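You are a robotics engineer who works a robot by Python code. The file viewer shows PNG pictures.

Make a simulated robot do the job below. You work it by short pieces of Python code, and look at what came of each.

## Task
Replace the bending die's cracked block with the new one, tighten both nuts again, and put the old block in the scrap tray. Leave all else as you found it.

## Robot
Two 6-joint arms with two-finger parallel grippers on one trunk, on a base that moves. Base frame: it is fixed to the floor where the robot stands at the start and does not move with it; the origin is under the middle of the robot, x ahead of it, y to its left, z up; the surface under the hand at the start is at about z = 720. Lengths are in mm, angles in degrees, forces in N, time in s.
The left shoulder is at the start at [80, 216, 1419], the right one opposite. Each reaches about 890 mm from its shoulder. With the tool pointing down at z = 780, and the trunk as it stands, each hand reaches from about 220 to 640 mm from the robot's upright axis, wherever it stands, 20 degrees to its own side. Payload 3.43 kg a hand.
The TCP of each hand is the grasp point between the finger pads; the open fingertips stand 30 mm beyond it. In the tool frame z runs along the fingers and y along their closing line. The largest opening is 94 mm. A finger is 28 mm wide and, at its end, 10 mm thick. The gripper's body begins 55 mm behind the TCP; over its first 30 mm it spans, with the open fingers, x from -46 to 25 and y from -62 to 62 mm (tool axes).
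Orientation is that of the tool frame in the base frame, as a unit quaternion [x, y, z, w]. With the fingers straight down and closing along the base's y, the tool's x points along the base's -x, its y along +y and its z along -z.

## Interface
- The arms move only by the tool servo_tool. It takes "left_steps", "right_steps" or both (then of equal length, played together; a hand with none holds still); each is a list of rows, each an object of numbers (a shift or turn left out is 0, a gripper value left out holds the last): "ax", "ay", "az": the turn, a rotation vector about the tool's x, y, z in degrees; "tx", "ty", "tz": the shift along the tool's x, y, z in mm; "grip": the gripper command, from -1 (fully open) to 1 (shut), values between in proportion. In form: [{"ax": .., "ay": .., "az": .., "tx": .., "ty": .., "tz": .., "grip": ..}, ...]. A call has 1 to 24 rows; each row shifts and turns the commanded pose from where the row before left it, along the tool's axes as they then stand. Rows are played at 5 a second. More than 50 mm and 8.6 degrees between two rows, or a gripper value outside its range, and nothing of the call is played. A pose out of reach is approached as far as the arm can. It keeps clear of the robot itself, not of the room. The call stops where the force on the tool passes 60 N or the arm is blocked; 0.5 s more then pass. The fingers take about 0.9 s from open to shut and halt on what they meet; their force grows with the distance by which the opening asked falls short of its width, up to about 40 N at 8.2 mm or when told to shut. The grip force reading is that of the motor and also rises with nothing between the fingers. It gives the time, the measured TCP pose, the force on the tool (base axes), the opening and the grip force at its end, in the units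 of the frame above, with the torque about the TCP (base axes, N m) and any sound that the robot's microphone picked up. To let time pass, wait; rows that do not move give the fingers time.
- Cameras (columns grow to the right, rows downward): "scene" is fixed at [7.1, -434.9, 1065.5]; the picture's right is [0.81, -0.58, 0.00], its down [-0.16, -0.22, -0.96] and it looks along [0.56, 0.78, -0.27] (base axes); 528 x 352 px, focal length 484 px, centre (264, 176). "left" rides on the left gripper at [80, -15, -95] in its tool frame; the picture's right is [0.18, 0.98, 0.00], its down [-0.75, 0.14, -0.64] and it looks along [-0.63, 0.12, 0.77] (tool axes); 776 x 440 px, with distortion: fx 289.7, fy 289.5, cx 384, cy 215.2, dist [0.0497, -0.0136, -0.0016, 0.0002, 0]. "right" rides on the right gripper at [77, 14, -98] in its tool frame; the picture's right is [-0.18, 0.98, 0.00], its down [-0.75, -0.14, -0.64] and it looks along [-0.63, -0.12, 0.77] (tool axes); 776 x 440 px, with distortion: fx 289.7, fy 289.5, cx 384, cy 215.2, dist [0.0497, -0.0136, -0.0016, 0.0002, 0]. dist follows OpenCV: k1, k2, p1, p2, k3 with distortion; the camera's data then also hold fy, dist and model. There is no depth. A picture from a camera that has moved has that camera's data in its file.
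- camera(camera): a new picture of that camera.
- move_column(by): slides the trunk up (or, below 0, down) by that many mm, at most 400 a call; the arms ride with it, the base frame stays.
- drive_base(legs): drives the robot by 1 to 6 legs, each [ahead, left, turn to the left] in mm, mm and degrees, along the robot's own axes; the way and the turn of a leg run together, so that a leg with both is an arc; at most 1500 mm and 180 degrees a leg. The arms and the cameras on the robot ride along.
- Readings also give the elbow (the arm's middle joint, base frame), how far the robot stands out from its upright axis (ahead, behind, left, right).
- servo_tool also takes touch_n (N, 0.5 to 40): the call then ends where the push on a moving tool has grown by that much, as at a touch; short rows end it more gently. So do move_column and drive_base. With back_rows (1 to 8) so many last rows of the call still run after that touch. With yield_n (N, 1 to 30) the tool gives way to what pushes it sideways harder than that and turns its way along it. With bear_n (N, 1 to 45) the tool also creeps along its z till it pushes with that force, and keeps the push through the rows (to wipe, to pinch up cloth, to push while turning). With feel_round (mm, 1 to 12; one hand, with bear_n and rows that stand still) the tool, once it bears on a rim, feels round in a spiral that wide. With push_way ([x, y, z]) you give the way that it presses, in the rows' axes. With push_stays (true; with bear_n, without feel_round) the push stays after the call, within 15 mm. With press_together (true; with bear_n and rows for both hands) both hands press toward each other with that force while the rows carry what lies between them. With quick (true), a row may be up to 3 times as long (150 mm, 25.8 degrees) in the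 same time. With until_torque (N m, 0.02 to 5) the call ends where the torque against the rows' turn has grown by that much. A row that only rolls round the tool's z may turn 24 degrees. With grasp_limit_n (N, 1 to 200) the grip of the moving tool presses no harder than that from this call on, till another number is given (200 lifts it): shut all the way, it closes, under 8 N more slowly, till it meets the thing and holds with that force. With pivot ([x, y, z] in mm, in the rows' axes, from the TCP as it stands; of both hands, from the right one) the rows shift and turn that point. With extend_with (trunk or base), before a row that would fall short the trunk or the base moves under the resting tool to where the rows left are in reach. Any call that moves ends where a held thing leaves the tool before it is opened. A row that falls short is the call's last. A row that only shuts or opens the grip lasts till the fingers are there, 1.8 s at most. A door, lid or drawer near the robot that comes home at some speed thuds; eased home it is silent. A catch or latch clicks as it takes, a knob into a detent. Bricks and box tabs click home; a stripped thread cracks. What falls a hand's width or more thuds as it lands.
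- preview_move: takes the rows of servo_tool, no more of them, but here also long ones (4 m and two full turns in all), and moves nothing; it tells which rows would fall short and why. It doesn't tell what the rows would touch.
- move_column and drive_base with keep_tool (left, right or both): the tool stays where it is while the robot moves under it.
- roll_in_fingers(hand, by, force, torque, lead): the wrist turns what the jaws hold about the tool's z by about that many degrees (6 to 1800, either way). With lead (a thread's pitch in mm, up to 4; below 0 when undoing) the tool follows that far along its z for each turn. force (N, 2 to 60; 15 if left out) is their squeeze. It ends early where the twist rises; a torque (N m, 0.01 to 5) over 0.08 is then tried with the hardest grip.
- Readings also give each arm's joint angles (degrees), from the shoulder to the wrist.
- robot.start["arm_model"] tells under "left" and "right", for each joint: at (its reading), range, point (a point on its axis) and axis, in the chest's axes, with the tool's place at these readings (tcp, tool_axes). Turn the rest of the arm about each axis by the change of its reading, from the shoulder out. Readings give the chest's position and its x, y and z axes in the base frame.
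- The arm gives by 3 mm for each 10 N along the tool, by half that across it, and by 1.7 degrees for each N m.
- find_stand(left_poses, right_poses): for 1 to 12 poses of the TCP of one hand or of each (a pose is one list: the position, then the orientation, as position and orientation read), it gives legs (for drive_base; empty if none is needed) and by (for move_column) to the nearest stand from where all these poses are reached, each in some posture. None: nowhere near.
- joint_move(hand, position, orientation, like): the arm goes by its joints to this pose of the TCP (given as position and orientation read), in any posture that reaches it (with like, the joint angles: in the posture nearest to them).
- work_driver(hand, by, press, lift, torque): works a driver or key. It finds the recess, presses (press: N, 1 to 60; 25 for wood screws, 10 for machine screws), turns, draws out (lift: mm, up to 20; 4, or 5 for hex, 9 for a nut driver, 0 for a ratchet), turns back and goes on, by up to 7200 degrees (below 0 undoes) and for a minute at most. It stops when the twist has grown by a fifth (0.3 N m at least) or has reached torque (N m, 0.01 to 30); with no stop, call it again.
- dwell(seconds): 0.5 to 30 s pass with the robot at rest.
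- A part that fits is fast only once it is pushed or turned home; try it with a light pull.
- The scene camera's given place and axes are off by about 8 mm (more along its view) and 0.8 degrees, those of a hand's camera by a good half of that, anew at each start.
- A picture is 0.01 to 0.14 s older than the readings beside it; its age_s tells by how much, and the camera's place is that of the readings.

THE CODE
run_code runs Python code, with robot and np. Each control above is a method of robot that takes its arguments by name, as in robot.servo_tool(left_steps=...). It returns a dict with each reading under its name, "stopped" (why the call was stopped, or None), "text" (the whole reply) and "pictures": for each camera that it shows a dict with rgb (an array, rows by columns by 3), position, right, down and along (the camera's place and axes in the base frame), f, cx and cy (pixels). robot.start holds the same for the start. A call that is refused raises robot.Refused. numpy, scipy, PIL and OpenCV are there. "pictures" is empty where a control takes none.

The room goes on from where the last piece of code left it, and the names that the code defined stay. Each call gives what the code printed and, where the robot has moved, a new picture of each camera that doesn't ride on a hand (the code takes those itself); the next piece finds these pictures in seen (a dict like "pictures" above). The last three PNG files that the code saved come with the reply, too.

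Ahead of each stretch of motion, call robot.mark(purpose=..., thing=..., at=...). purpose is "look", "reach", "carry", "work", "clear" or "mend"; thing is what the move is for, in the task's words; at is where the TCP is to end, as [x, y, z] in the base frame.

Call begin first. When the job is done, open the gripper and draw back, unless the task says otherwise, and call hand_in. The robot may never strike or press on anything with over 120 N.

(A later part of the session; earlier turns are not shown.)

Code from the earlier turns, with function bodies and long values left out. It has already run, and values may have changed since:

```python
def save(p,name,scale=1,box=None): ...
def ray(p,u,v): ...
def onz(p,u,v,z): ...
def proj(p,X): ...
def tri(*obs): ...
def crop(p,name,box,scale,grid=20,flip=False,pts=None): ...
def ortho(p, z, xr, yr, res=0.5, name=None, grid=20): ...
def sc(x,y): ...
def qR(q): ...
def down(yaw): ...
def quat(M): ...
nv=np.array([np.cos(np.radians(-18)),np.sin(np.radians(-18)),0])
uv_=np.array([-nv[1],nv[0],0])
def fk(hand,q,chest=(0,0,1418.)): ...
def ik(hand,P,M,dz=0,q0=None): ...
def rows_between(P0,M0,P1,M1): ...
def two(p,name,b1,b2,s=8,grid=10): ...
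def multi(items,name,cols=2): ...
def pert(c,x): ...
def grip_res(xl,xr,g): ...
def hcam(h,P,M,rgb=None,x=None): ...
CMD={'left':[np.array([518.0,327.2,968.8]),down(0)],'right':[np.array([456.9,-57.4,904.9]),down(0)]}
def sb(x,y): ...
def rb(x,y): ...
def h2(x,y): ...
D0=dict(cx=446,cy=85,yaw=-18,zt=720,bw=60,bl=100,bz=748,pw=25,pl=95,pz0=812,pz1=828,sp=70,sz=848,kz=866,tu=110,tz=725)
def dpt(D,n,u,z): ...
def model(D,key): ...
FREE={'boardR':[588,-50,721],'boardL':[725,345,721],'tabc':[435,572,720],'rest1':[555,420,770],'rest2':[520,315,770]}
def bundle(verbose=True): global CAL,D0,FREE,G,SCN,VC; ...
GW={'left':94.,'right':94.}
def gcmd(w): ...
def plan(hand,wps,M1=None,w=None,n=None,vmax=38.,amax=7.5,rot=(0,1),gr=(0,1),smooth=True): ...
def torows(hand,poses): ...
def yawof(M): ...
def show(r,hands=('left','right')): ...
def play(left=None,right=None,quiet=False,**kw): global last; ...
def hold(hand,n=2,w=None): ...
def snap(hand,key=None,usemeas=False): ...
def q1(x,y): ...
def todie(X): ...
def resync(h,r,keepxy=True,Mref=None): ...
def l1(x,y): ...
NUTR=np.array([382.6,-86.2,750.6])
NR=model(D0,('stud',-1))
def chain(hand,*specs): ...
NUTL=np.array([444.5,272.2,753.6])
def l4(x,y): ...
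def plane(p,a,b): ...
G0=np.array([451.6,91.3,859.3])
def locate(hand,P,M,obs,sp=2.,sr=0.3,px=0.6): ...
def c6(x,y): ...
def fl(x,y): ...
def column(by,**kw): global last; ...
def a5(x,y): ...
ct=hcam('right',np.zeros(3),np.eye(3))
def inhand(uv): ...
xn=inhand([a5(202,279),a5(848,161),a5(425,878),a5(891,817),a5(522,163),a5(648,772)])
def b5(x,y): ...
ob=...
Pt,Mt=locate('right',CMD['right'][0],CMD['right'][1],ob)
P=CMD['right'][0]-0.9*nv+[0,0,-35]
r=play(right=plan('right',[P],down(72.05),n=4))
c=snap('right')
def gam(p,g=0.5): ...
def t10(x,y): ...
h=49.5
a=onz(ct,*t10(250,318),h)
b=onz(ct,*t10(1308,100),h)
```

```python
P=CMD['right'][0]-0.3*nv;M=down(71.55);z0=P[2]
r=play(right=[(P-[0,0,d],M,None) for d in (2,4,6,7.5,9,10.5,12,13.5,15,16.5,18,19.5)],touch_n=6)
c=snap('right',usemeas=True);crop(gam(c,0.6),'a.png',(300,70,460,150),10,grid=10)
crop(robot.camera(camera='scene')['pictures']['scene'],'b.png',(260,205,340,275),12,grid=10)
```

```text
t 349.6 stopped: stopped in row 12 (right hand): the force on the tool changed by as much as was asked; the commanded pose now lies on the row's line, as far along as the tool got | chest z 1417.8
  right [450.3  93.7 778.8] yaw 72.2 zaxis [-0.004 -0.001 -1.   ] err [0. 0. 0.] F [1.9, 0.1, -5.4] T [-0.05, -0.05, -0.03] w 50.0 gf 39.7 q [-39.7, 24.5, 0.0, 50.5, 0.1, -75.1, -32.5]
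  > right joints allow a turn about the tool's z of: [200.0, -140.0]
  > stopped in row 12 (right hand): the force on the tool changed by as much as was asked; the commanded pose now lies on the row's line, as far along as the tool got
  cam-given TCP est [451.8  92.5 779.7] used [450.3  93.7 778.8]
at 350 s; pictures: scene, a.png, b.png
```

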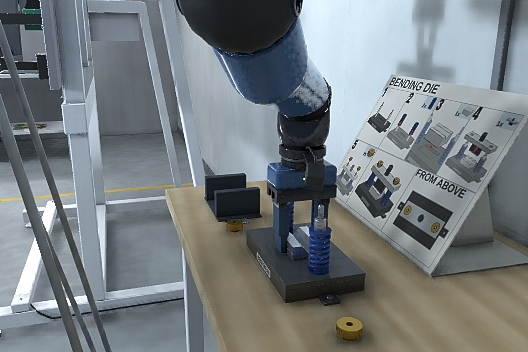

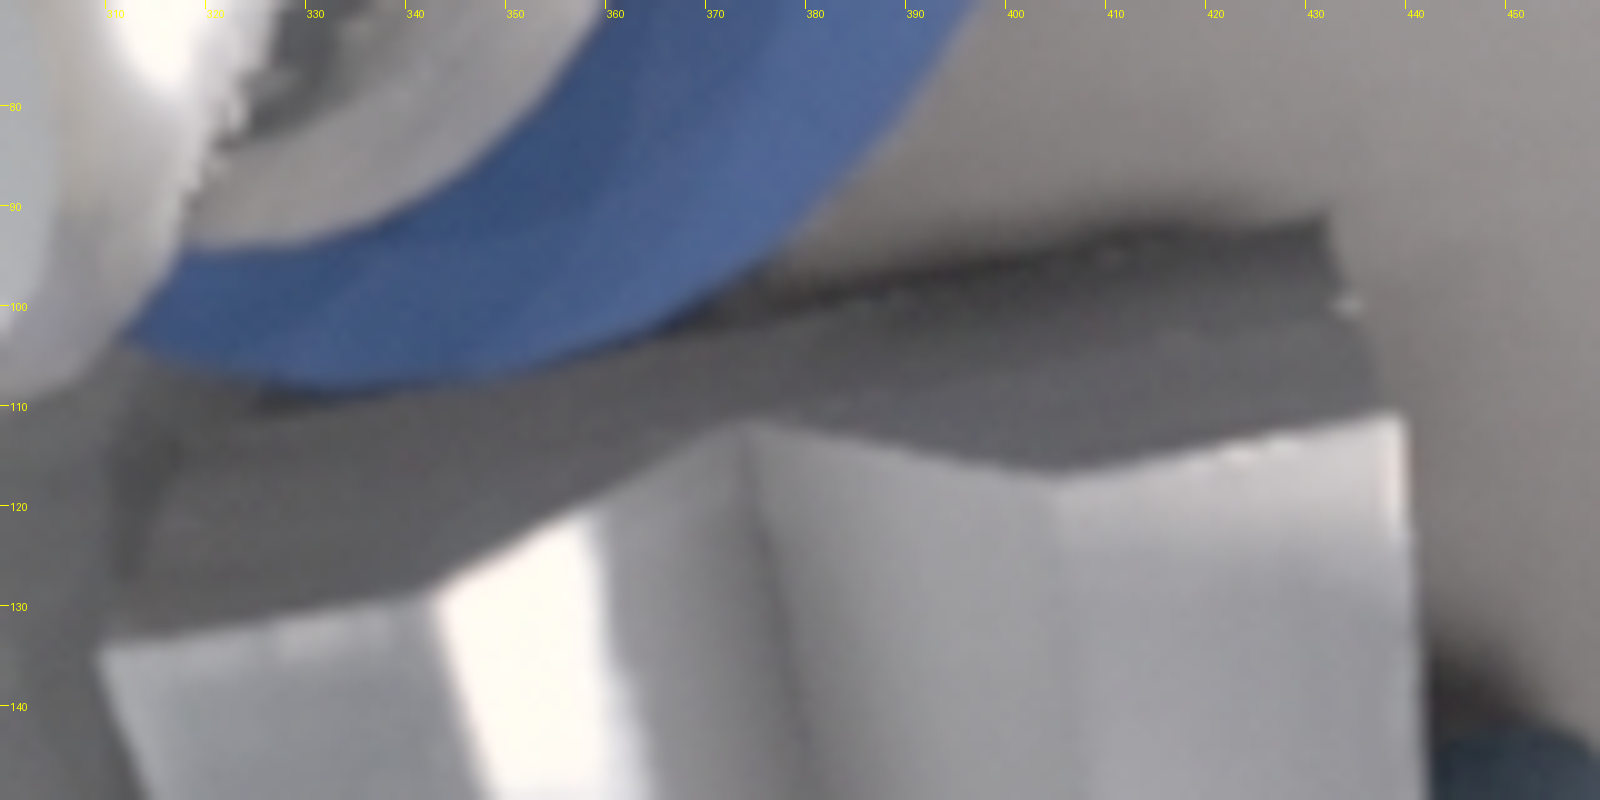

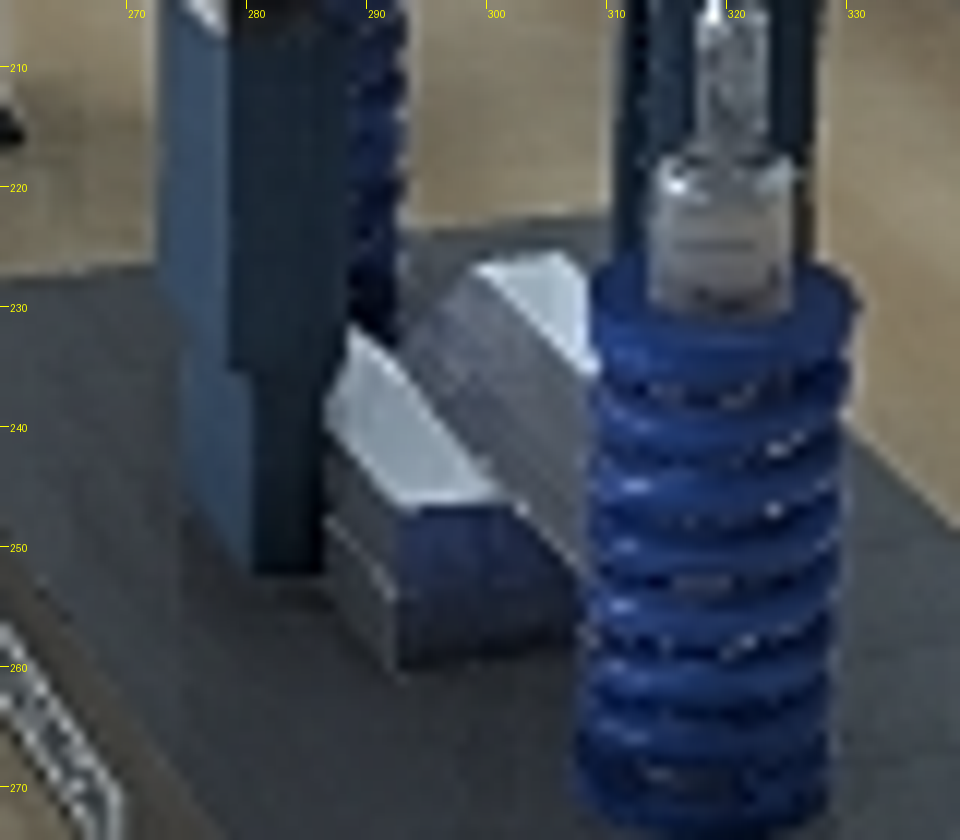

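```python
CMD['right']=[np.array([451.3,92.2,780.9]),down(72.1)];GW['right']=50
P=CMD['right'][0].copy();M=CMD['right'][1]
robot.mark(purpose='work',thing='new block',at=[451.3,92.2,779])
r=play(right=[(P-[0,0,2],M,None),(P-[0,0,4],M,None)])
robot.mark(purpose='clear',thing='new block',at=[451.3,92.2,890])
r=play(right=[(P-[0,0,1.6],M,None),(P-[0,0,1.6],M,66)]+[(P-[0,0,1.6],M,None)]*2,quiet=True);print(r['right_gripper_width'],r['right_force'])
c=snap('right');crop(gam(c,0.7),'a.png',(270,80,520,290),4)
pr_=plan('right',[P+[0,0,115],[NUTR[0]+6,NUTR[1]+14,893],[NUTR[0],NUTR[1],860],[NUTR[0],NUTR[1],778]],down(72),w=46,n=18,gr=(0.45,0.9))
PH=G0+[0,0,56]
pl_=hold('left',5)+plan('left',[dpt(D0,70,200,985),dpt(D0,32,25,938),PH+[0,0,6],PH],n=19)
for a,b in zip(pr_+[pr_[-1]]*6,pl_): print(todie(a[0]),todie(b[0]))
print(robot.preview_move(left_steps=torows('left',pl_),right_steps=torows('right',pr_+[pr_[-1]]*6))['text'])
```

```text
t 350.3 stopped: None | chest z 1417.9
  right [450.3  93.9 778.6] yaw 72.2 zaxis [-0.002 -0.004 -1.   ] err [-1.   1.7  1.7] F [-0.9, -2.6, 3.9] T [0.15, -0.19, -0.01] w 50.0 gf 39.1 q [-39.9, 25.0, 0.0, 49.5, -0.2, -74.8, -32.3]
  > right joints allow a turn about the tool's z of: [200.0, -140.0]
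66.1 [0.1, 0.5, -1.2]
  cam-given TCP est [451.3  91.9 778.1] used [451.3  92.2 779.3]
[-6.000e-01  1.000e+00  7.825e+02] [  85.  362. 1082.]
[-6.000e-01  1.000e+00  7.922e+02] [  85.  362. 1082.]
[-6.000e-01  1.000e+00  8.084e+02] [  85.  362. 1082.]
[-6.000e-01  1.000e+00  8.309e+02] [  85.  362. 1082.]
[-6.000e-01  1.000e+00  8.592e+02] [  85.  362. 1082.]
[ -1.1  -8.7 885.5] [  84.8  359.3 1080.4]
[ -2.4 -35.  895.3] [  84.   351.3 1075.6]
[ -3.9 -64.  894.8] [  82.8  338.  1067.7]
[ -5.3 -93.  894.3] [  81.1  319.4 1056.5]
[  -6.8 -122.   893.9] [  78.9  295.6 1042.2]
[  -8.3 -151.   893.4] [  76.5  270.3 1027.1]
[  -9.8 -177.4  884.4] [  74.2  245.  1011.9]
[ -10.8 -188.4  857.8] [ 71.6 219.5 997.2]
[ -10.9 -189.9  829.6] [ 67.7 192.9 985. ]
[ -10.9 -189.9  807.1] [ 62.5 165.3 975.7]
[ -10.9 -189.9  790.9] [ 56.4 137.3 968.2]
[ -10.9 -189.9  781.2] [ 50.3 109.4 960.7]
[ -10.9 -189.9  778. ] [ 44.3  81.4 953.2]
[ -10.9 -189.9  778. ] [ 38.2  53.5 945.6]
[ -10.9 -189.9  778. ] [ 29.9  28.3 937.8]
[ -10.9 -189.9  778. ] [ 16.6  13.1 929.9]
[ -10.9 -189.9  778. ] [  5.2   4.3 924. ]
[ -10.9 -189.9  778. ] [0.000e+00 2.000e-01 9.184e+02]
[ -10.9 -189.9  778. ] [0.000e+00 2.000e-01 9.153e+02]
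every row is in reach
at 351 s; pictures: scene, a.png
```

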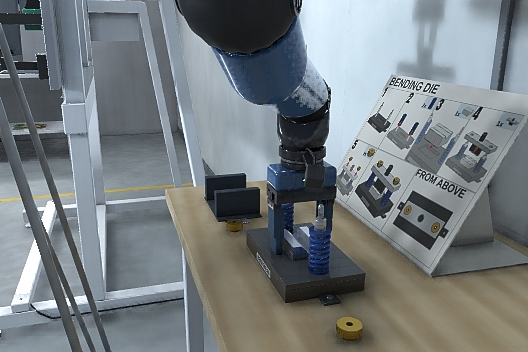

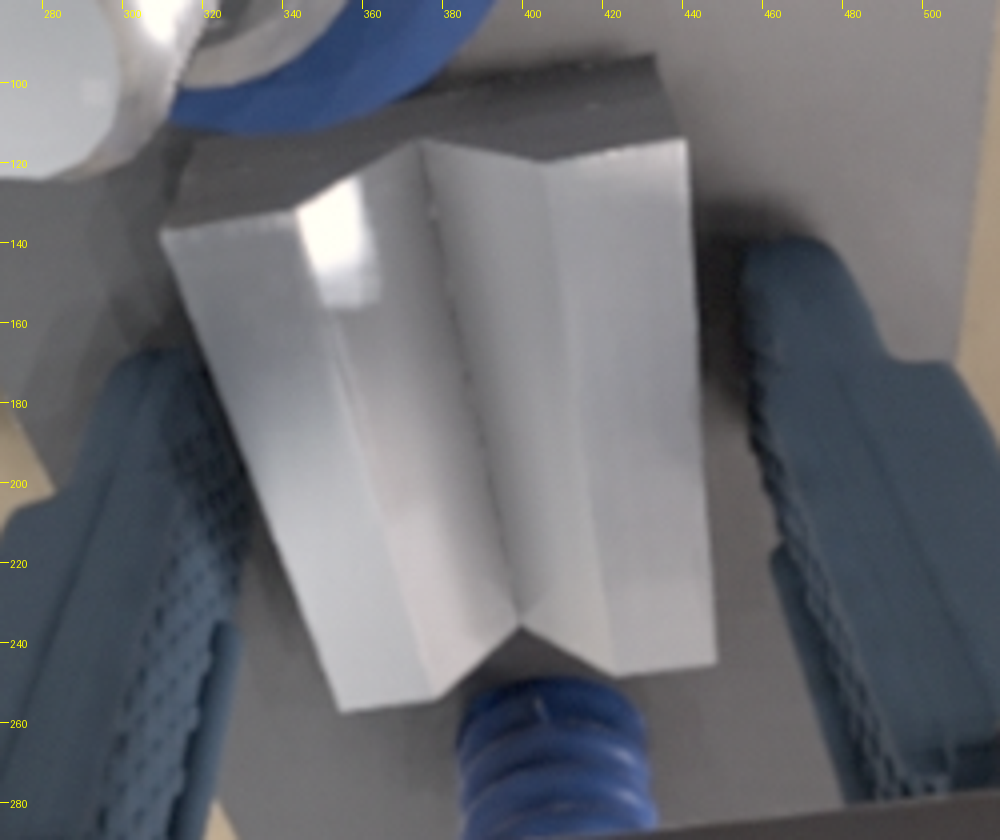

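```python
robot.mark(purpose='carry',thing='top plate',at=G0.round(1).tolist())
r=play(left=pl_,right=pr_)
c=snap('left')
cc=hcam('left',PH-[0,0,2.2],down(-18),c['rgb'])
keys=[('bt',-1,-1),('bt',-1,1),('tab',-1),('tab',1),('stud',1),('stud',-1)]
pts=proj(cc,[model(D0,k) for k in keys]+[FREE['blkA'],FREE['blkB'],FREE['boardR']]);print(pts)
crop(gam(c,0.8),'a.png',(130,0,650,260),3,pts=pts)
cr_=snap('right');crop(cr_,'b.png',(290,100,490,240),4,pts=proj(cr_,[NUTR-[0,0,15.3]]))
crop(robot.camera(camera='scene')['pictures']['scene'],'c.png',(240,120,380,280),6)
```

```text
t 357.4 stopped: None | chest z 1417.8
  left [451.3  91.3 915.5] yaw -17.9 zaxis [-0.008  0.001 -1.   ] err [-0.3  0.   0.2] F [0.2, 0.4, -8.8] T [0.0, -0.02, 0.03] w 24.7 gf 39.4 q [-18.6, 6.5, 0.0, 100.7, -0.1, -107.5, 0.6]
  right [381.3 -85.8 776.4] yaw 71.9 zaxis [ 0.001  0.006 -1.   ] err [-1.3  0.4 -1.6] F [-0.4, 0.5, -1.4] T [0.03, -0.06, 0.0] w 45.9 gf 0.1 q [-23.1, -3.5, 0.0, 87.0, 0.3, -83.2, -48.9]
  > left joints allow a turn about the tool's z of: [170.0, -170.0]
  > right joints allow a turn about the tool's z of: [220.0, -120.0]
  cam-given TCP est [450.9  91.3 915.7] used [451.6  91.3 915.3]
[[258.58449748 -40.92948805]
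 [527.69279575  25.87196564]
 [258.21884296  48.08743243]
 [499.34156091  99.30258308]
 [496.40043842 150.22444337]
 [262.45718293 106.33604471]
 [345.24475668  46.54892308]
 [436.09808516  66.45114622]
 [285.07290127 204.70663347]]
  cam-given TCP est [382.9 -86.  774.4] used [382.6 -86.2 778. ]
at 357 s; pictures: scene, a.png, b.png, c.png
```

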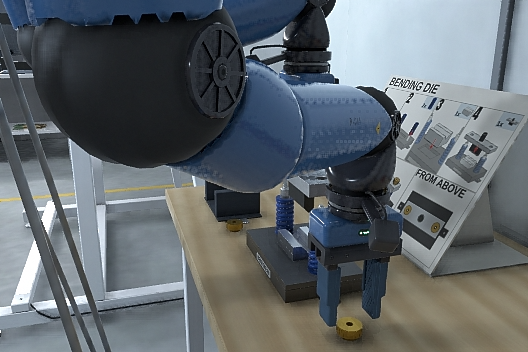

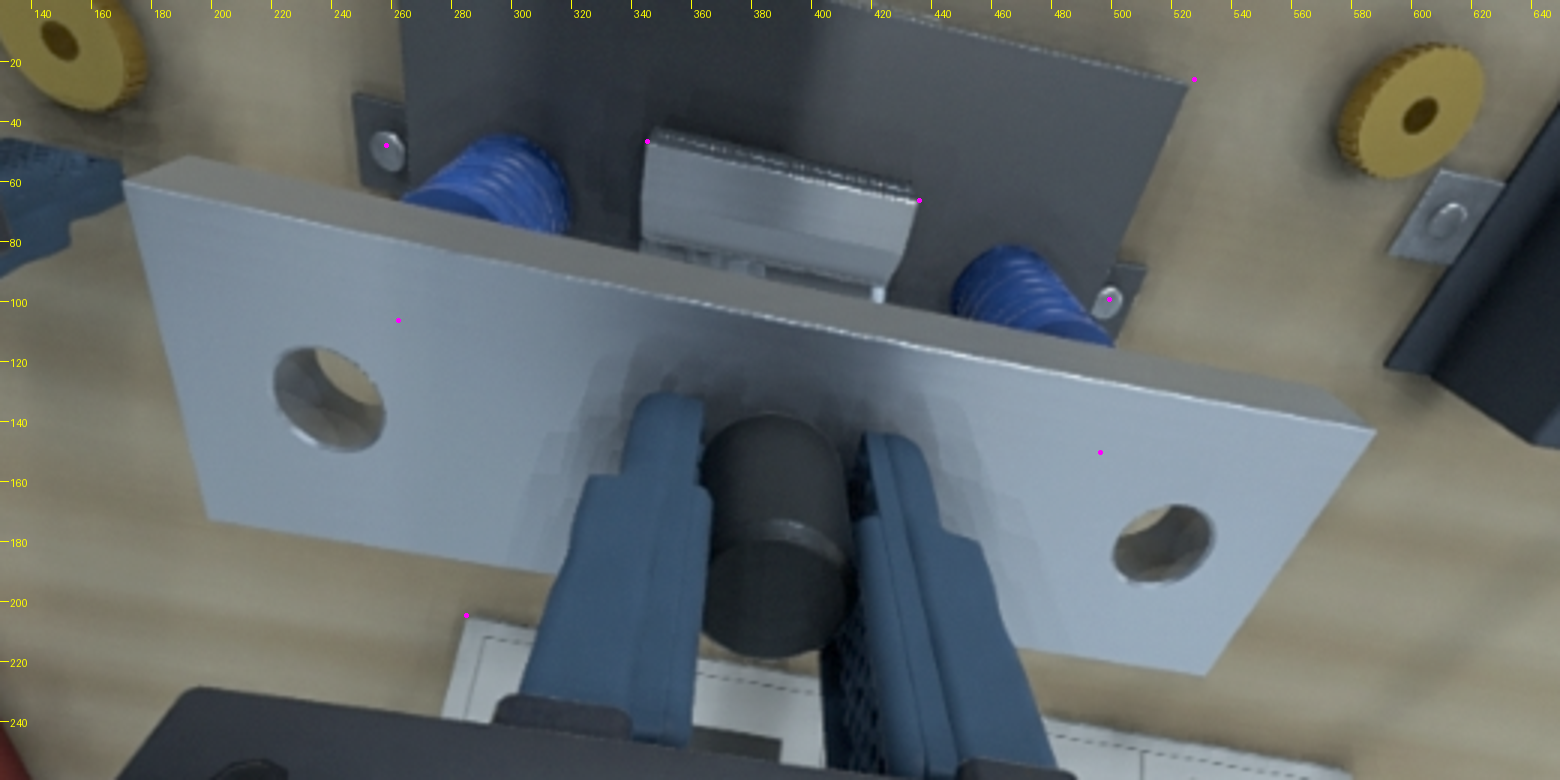

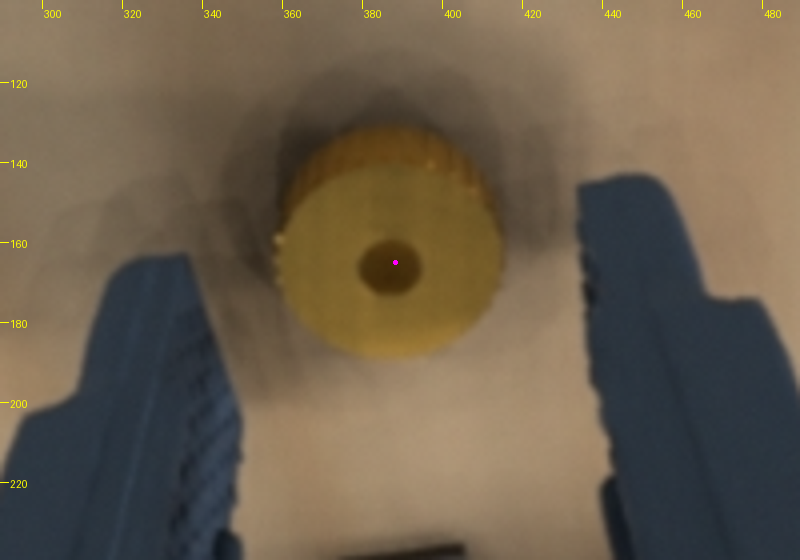

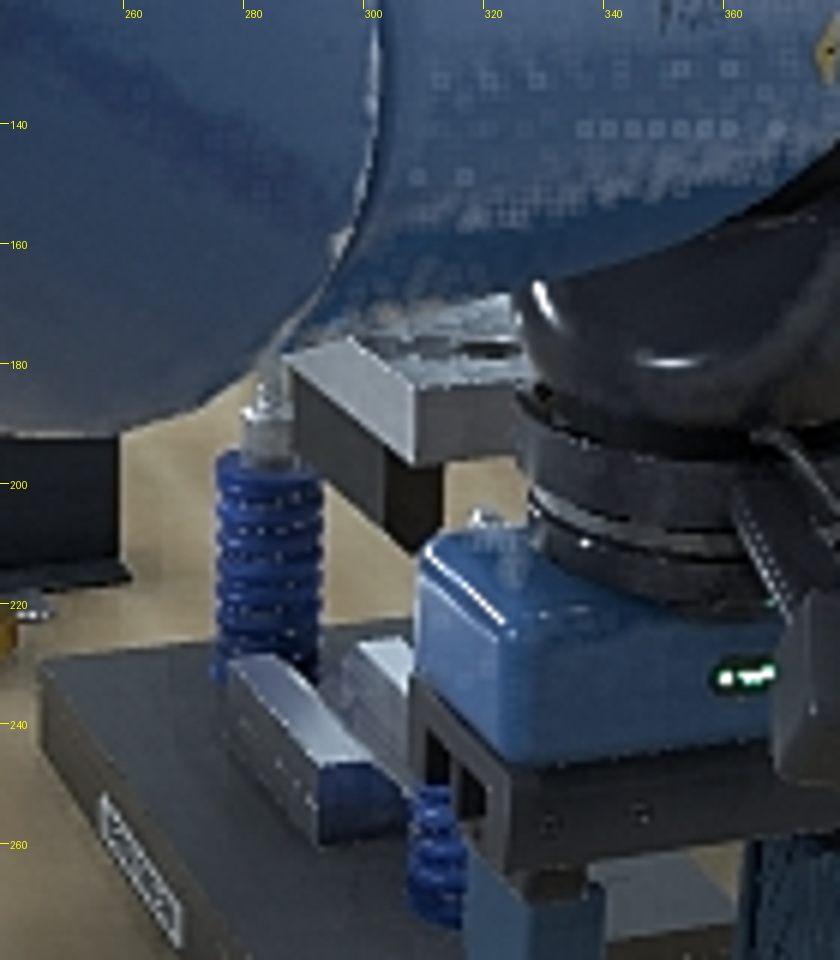

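```python
P=CMD['left'][0].copy();M=CMD['left'][1]
r=play(left=[(P-[0,0,d],M,None) for d in (5,10,15,20,25,29,33,36,39,42,45,48,51,53,55,57,59,61)],touch_n=6)
c=snap('left',usemeas=True);crop(c,'a.png',(130,30,650,260),3)
```

```text
t 360.8 stopped: stopped in row 14 (left hand): the force on the tool changed by as much as was asked; the commanded pose now lies on the row's line, as far along as the tool got | chest z 1418.1
  left [451.2  91.3 864.2] yaw -18.1 zaxis [-0.004  0.003 -1.   ] err [0. 0. 0.] F [2.3, -2.2, -9.6] T [-0.08, -0.07, -0.03] w 24.7 gf 40.1 q [-18.5, 5.6, 0.0, 92.6, 0.0, -98.5, 0.6]
  > left joints allow a turn about the tool's z of: [170.0, -170.0]
  > stopped in row 14 (left hand): the force on the tool changed by as much as was asked; the commanded pose now lies on the row's line, as far along as the tool got
  cam-given TCP est [451.5  91.8 864.1] used [451.2  91.3 864.2]
at 361 s; pictures: scene, a.png
```

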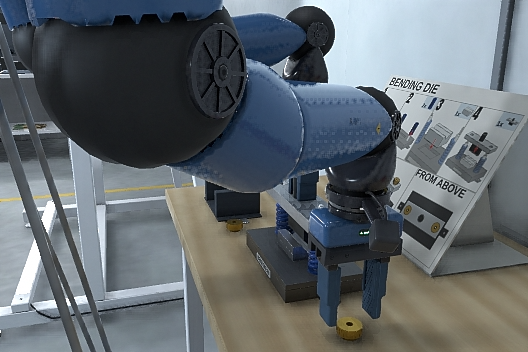

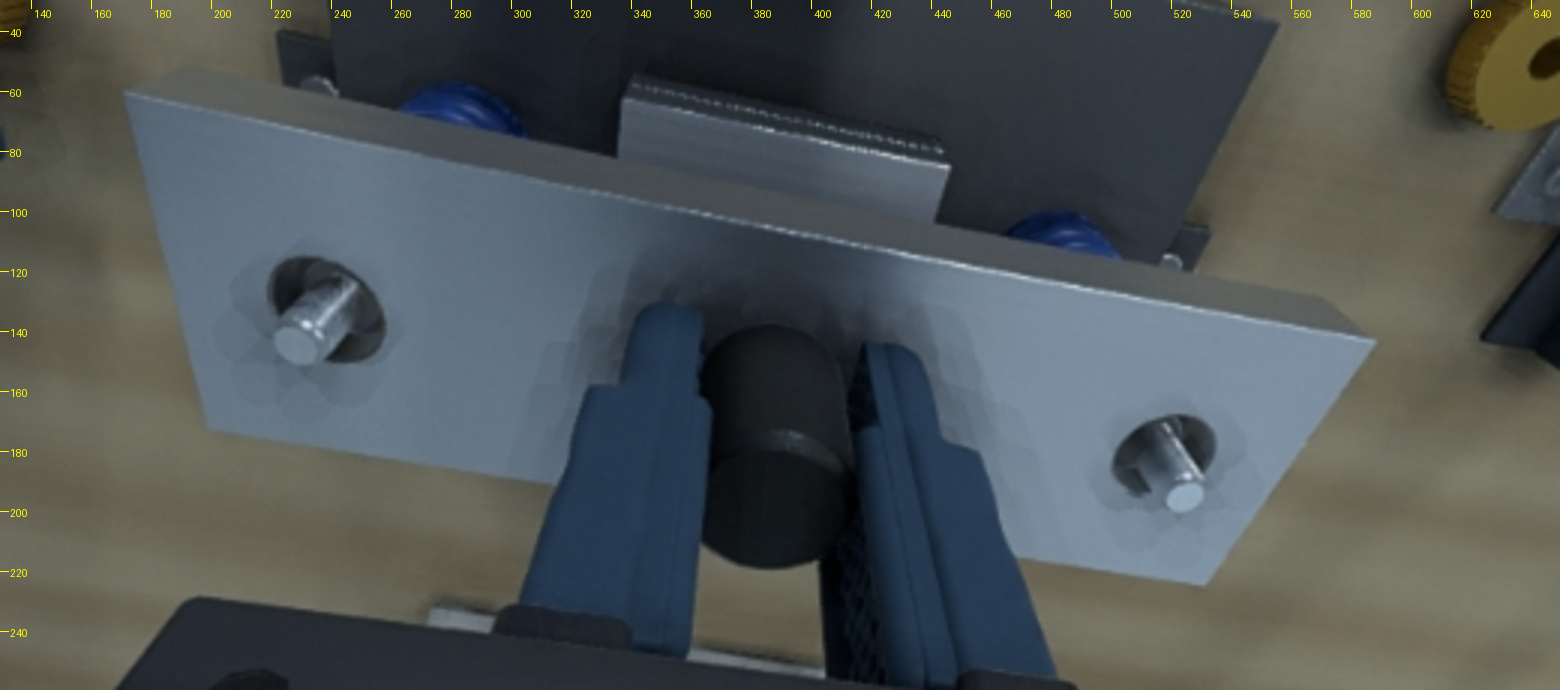

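```python
P=np.array([451.7,91.0,866.3]);CMD['left']=[np.array([451.4,91.3,866.3]),down(-18)];M=down(-18)
r=play(left=[(P-[0,0,d],M,None) for d in (1.5,3,4.5,6,7.5,8.5)],touch_n=16)
c=snap('left',usemeas=True);crop(c,'a.png',(130,30,650,260),3,pts=[l4(277,357),l4(1201,514)])
```

```text
t 362.3 stopped: None | chest z 1418.3
  left [451.3  90.5 858.9] yaw -18.1 zaxis [-0.004  0.003 -1.   ] err [-0.4 -0.5  1.1] F [3.8, -1.6, -3.5] T [0.18, -0.11, 0.06] w 24.7 gf 40.1 q [-18.6, 5.5, 0.0, 91.6, 0.0, -97.3, 0.6]
  > left joints allow a turn about the tool's z of: [170.0, -170.0]
  cam-given TCP est [451.3  91.3 857.4] used [451.3  90.5 858.9]
at 362 s; pictures: scene, a.png
```

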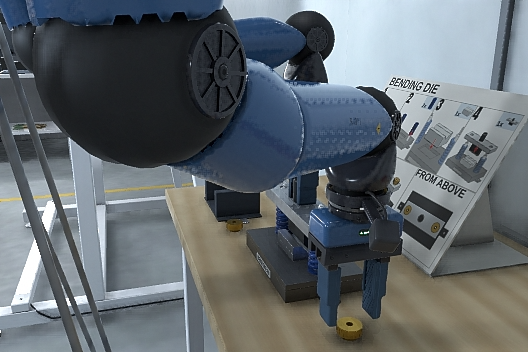

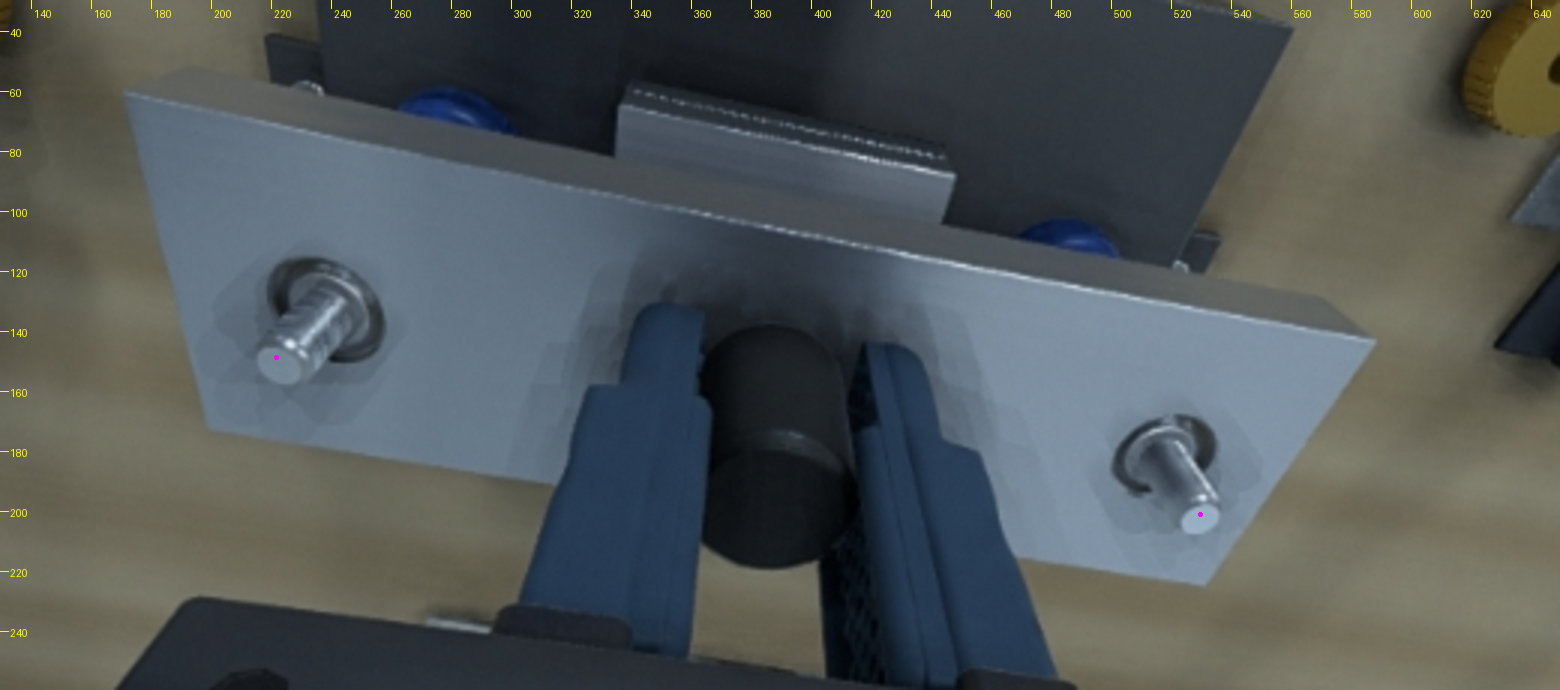

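```python
robot.mark(purpose='clear',thing='top plate',at=[451.5,91,900])
r=play(left=hold('left',3,w=42),quiet=True);print(r['left_gripper_width'],r['left_force'],r['left_position'])
c=snap('left');crop(c,'c.png',(130,30,650,260),2,pts=[l4(277,357),l4(1201,514)])
CMD['right'][0]=np.array([382.0,-86.0,776.0])
robot.mark(purpose='reach',thing='both nuts',at=[382.6,-86.2,752.8])
P=CMD['left'][0]
pl_=plan('left',[P+[0,0,45],dpt(D0,-15,40,903),[NUTL[0],NUTL[1],885],[NUTL[0],NUTL[1],778]],w=44,n=15)
for q in pl_: print(todie(q[0]))
pr_=plan('right',[[382.6,-86.2,752.8]],w=42,n=5)
r=play(left=pl_,right=pr_)
c=snap('left');crop(c,'a.png',(290,100,490,240),5,pts=proj(c,[[NUTL[0],NUTL[1],735.3]]))
cr_=snap('right');crop(cr_,'b.png',(290,120,490,260),5,pts=proj(cr_,[[NUTR[0],NUTR[1],735.3]]))
```

```text
41.7 [0.2, 0.3, 0.4] [451.2, 91.1, 859.1]
  cam-given TCP est [450.   92.5 858.3] used [451.7  91.  857.8]
[ 2.000e-01 -0.000e+00  8.615e+02]
[ 2.000e-01 -0.000e+00  8.727e+02]
[-2.000e-01  1.100e+00  8.912e+02]
[ -7.6  20.6 902.9]
[-17.4  46.7 901.8]
[-27.   72.8 898.5]
[-36.5  98.8 894.9]
[-46.  124.9 891.3]
[-55.3 150.3 885.3]
[-61.6 167.5 865. ]
[-62.5 170.1 837.4]
[-62.5 170.1 811.5]
[-62.5 170.1 792.9]
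[-62.5 170.1 781.7]
[-62.5 170.1 778. ]
t 368.6 stopped: None | chest z 1418.7
  left [443.  272.7 777.2] yaw -18.2 zaxis [-0.01   0.004 -1.   ] err [-1.5  0.5 -0.8] F [-0.1, -0.6, -0.2] T [-0.01, 0.02, -0.01] w 43.8 gf 0.1 q [8.8, 3.3, 0.0, 79.7, -0.3, -83.5, -26.8]
  right [383.2 -85.5 751.5] yaw 71.9 zaxis [ 0.001  0.006 -1.   ] err [ 0.6  0.7 -1.3] F [0.1, -0.4, 0.0] T [-0.05, 0.0, 0.03] w 41.8 gf 0.2 q [-23.1, -2.1, 0.0, 81.1, 0.3, -78.8, -48.9]
  > left joints allow a turn about the tool's z of: [140.0, -190.0]
  > right joints allow a turn about the tool's z of: [220.0, -120.0]
  cam-given TCP est [442.2 272.9 777.9] used [444.5 272.2 778. ]
  cam-given TCP est [383.1 -85.5 752.2] used [382.6 -86.2 752.8]
at 369 s; pictures: scene, c.png, a.png, b.png
```

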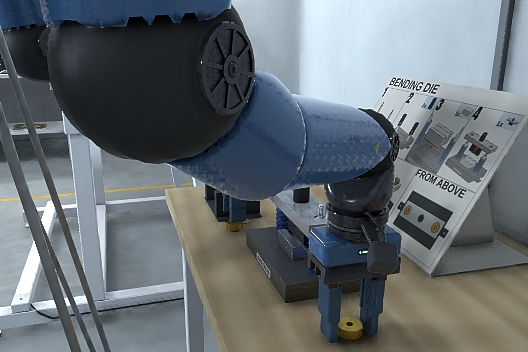

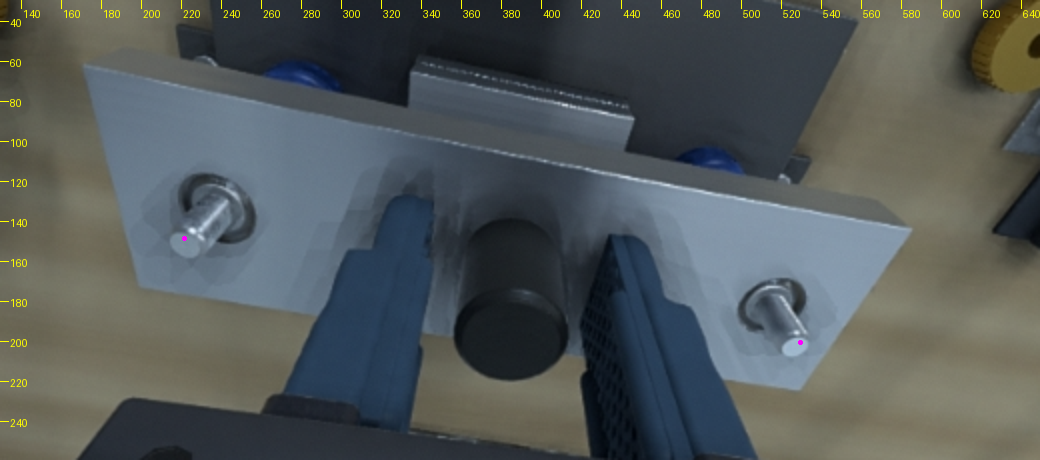

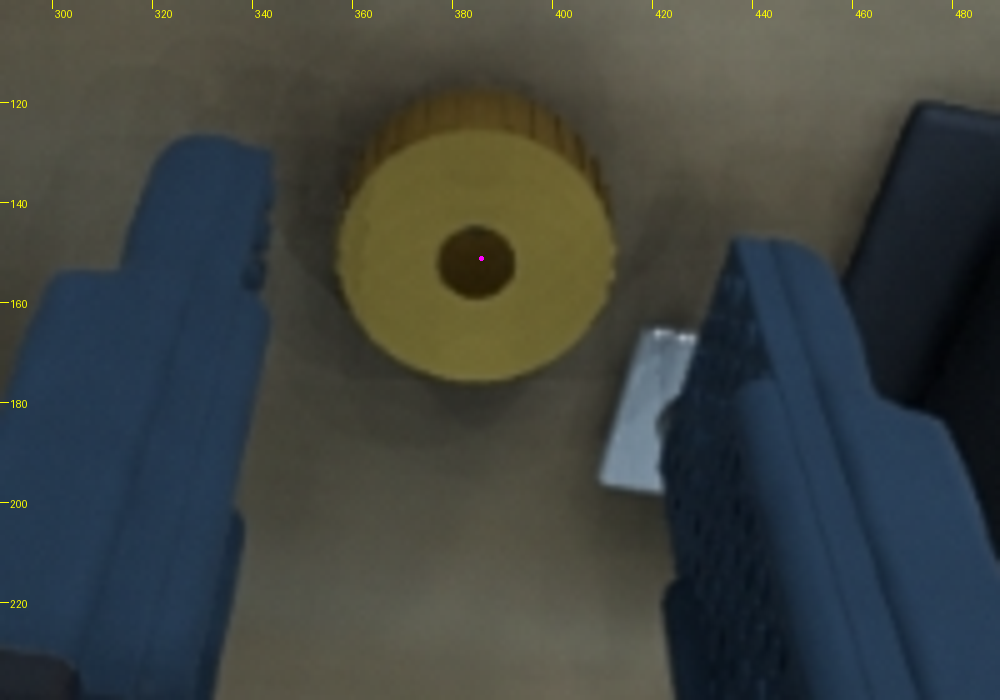

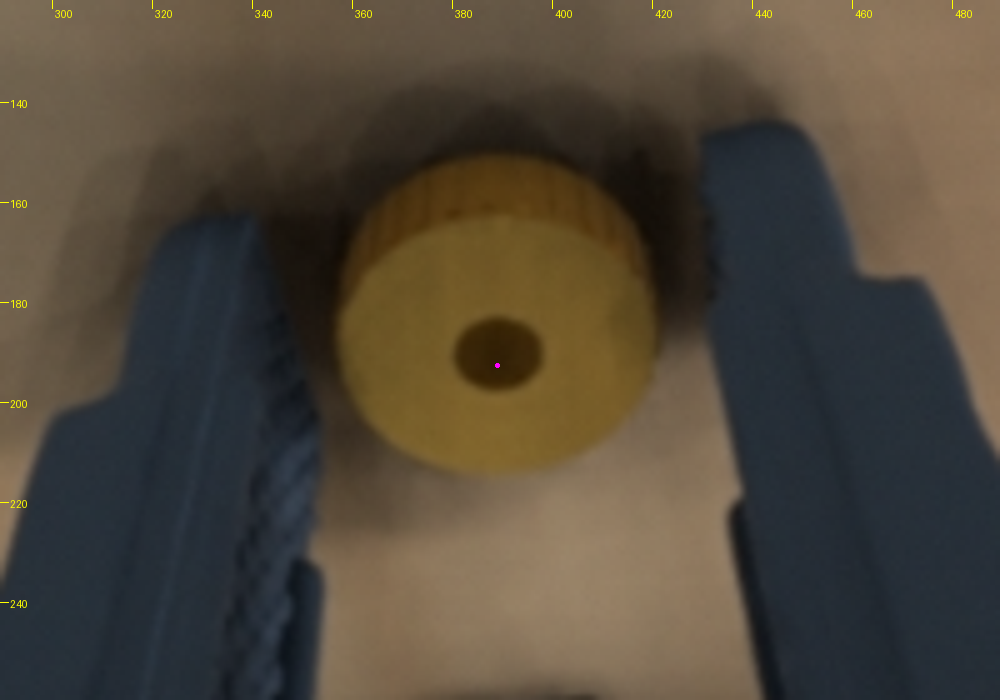

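```python
PRg=CMD['right'][0]-0.8*uv_
pl_=plan('left',[np.array([NUTL[0],NUTL[1],753.4])+0.8*nv-0.4*uv_],w=40,n=4)
pr_=[(PRg,down(72),None)]*2+[(PRg,down(72),0)]+[(PRg,down(72),None)]
r=play(left=pl_,right=pr_,quiet=True)
c=snap('left');crop(c,'a.png',(290,100,490,240),4,pts=[(386.2,174.6)])
print(r['right_gripper_width'],r['right_force'])
robot.mark(purpose='carry',thing='right nut',at=[float(NR[0]),float(NR[1]),865])
pr_=plan('right',[[PRg[0],PRg[1],885],[NR[0]-8,NR[1]-20,911],[NR[0],NR[1],909]],n=11)
for q in pr_: print(todie(q[0]))
r=play(right=pr_,left=hold('left',1,w=0))
c=snap('right');crop(c,'b.png',(310,90,470,230),8,grid=10,pts=proj(c,[NR,NR-[0,0,18]]))
cl_=snap('left');crop(cl_,'c.png',(290,100,490,240),4,pts=[(386.2,174.6)])
```

```text
cam-given TCP est [443.6 272.  753.4] used [445.1 271.6 753.4]
29.0 [-0.3, -0.1, 0.2]
[ -10.9 -190.7  758.2]
[ -10.9 -190.7  774.3]
[ -10.9 -190.7  800.9]
[ -10.9 -190.7  830.4]
[ -10.8 -189.6  859.9]
[  -9.3 -174.5  884.7]
[  -6.7 -147.9  896.5]
[  -4.  -119.5  904.1]
[ -1.5 -93.7 910.1]
[-4.000e-01 -7.770e+01  9.095e+02]
[ -0.  -72.3 909. ]
t 372.4 stopped: None | chest z 1418.7
  left [442.6 271.2 752.6] yaw -18.2 zaxis [-0.012  0.004 -1.   ] err [-2.5 -0.4 -0.8] F [0.3, 0.5, -0.6] T [-0.01, 0.01, 0.02] w 28.2 gf 40.1 q [8.6, 4.6, 0.0, 73.6, -0.3, -78.8, -26.6]
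  right [429.   21.8 909.9] yaw 72.0 zaxis [-0.     0.007 -1.   ] err [-0.2 -0.5  0.9] F [0.3, -0.3, 0.1] T [0.0, 0.0, 0.01] w 29.0 gf 39.9 q [-34.1, 10.9, 0.0, 94.0, 0.3, -104.6, -37.8]
  > left joints allow a turn about the tool's z of: [140.0, -190.0]
  > right joints allow a turn about the tool's z of: [210.0, -130.0]
  cam-given TCP est [430.4  21.5 908.1] used [429.2  22.3 909. ]
  cam-given TCP est [443.8 271.9 753.4] used [445.1 271.6 753.4]
at 372 s; pictures: scene, a.png, b.png, c.png
```

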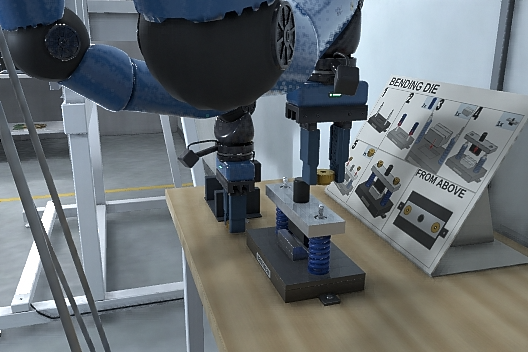

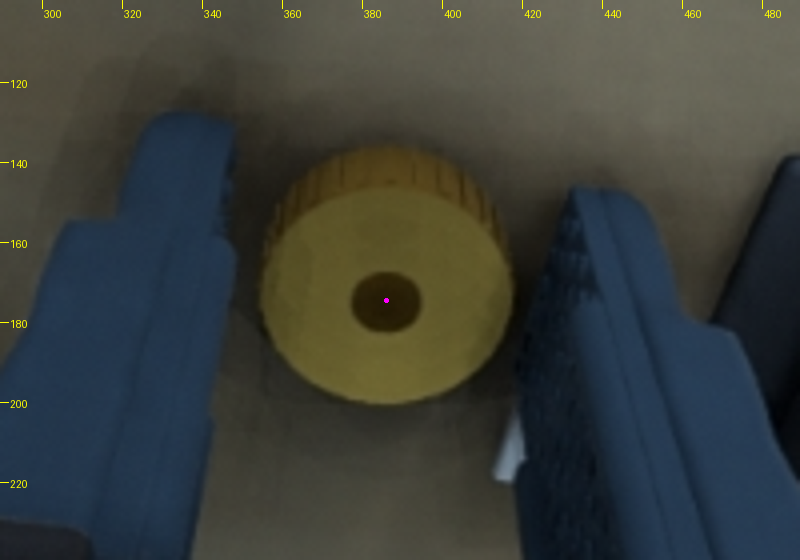

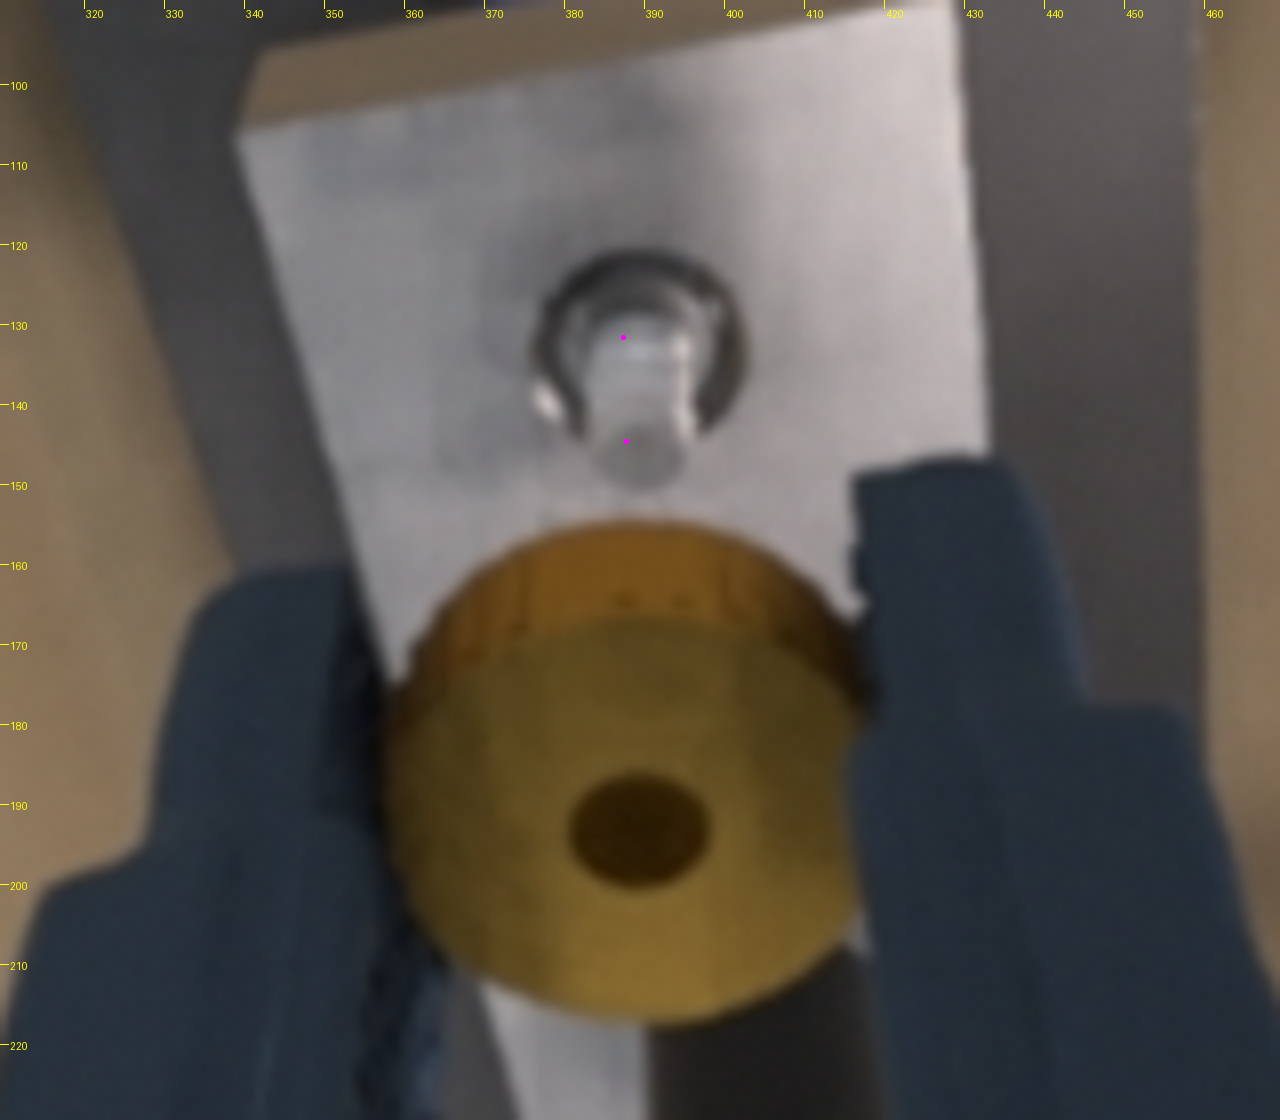

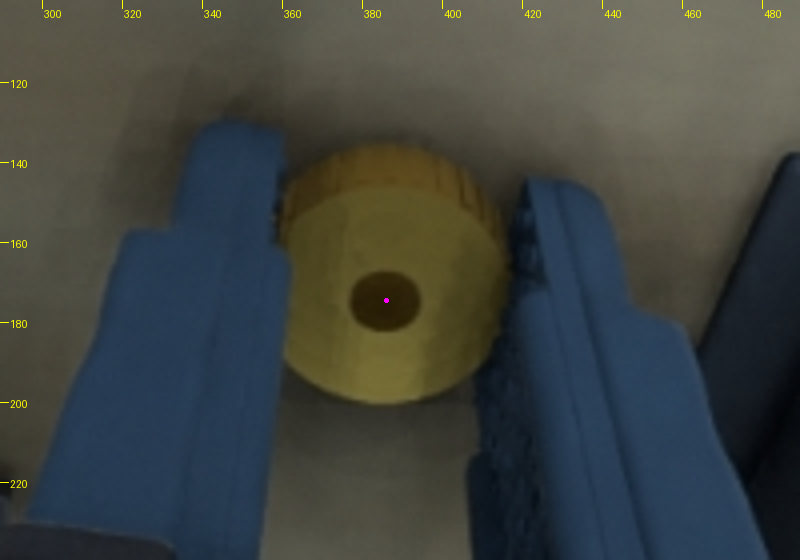

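```python
def e8(x,y): return (310+x/8-.5,90+y/8-.5)
for h in(65,66,67): print('stud top',onz(ct,*e8(638,458),h).round(2),'hole',onz(ct,*e8(640,353),h+18).round(2),'corner',onz(ct,*e8(235,137),h+18).round(2))
for h in(15.5,16.3,17): print('nut',onz(ct,*e8(640,830),h).round(2))
ob=[(NR,e8(638,458)),(NR-[0,0,18],e8(640,353)),(model(D0,('pt',1,-1)),e8(235,137)),(model(D0,('pb',1,-1)),e8(258,52))]
Pt,Mt=locate('right',*CMD['right'],ob,sp=1.2)
save(c,'a.png',2)
crop(robot.camera(camera='scene')['pictures']['scene'],'b.png',(290,155,350,235),12,grid=10)
```

```text
stud top [-0.87  0.68 65.  ] hole [-0.99  1.12 83.  ] corner [ 21.43 -25.86  83.  ]
stud top [-1.38  0.61 66.  ] hole [-1.44  1.05 84.  ] corner [ 21.1  -26.08  84.  ]
stud top [-1.88  0.54 67.  ] hole [-1.9   0.99 85.  ] corner [ 20.78 -26.29  85.  ]
nut [ 1.05  0.34 15.5 ]
nut [ 0.47  0.26 16.3 ]
nut [-0.03  0.18 17.  ]
shift [ 0.34 -1.17 -0.71 -0.05 -0.11  0.05] sd [0.47 0.52 0.93 0.27 0.27 0.27] res [ 0.4 -0.3 -0.6 -0.3 -0.2 -0.7  0.1  1.1]
at 372 s; pictures: a.png, b.png
```

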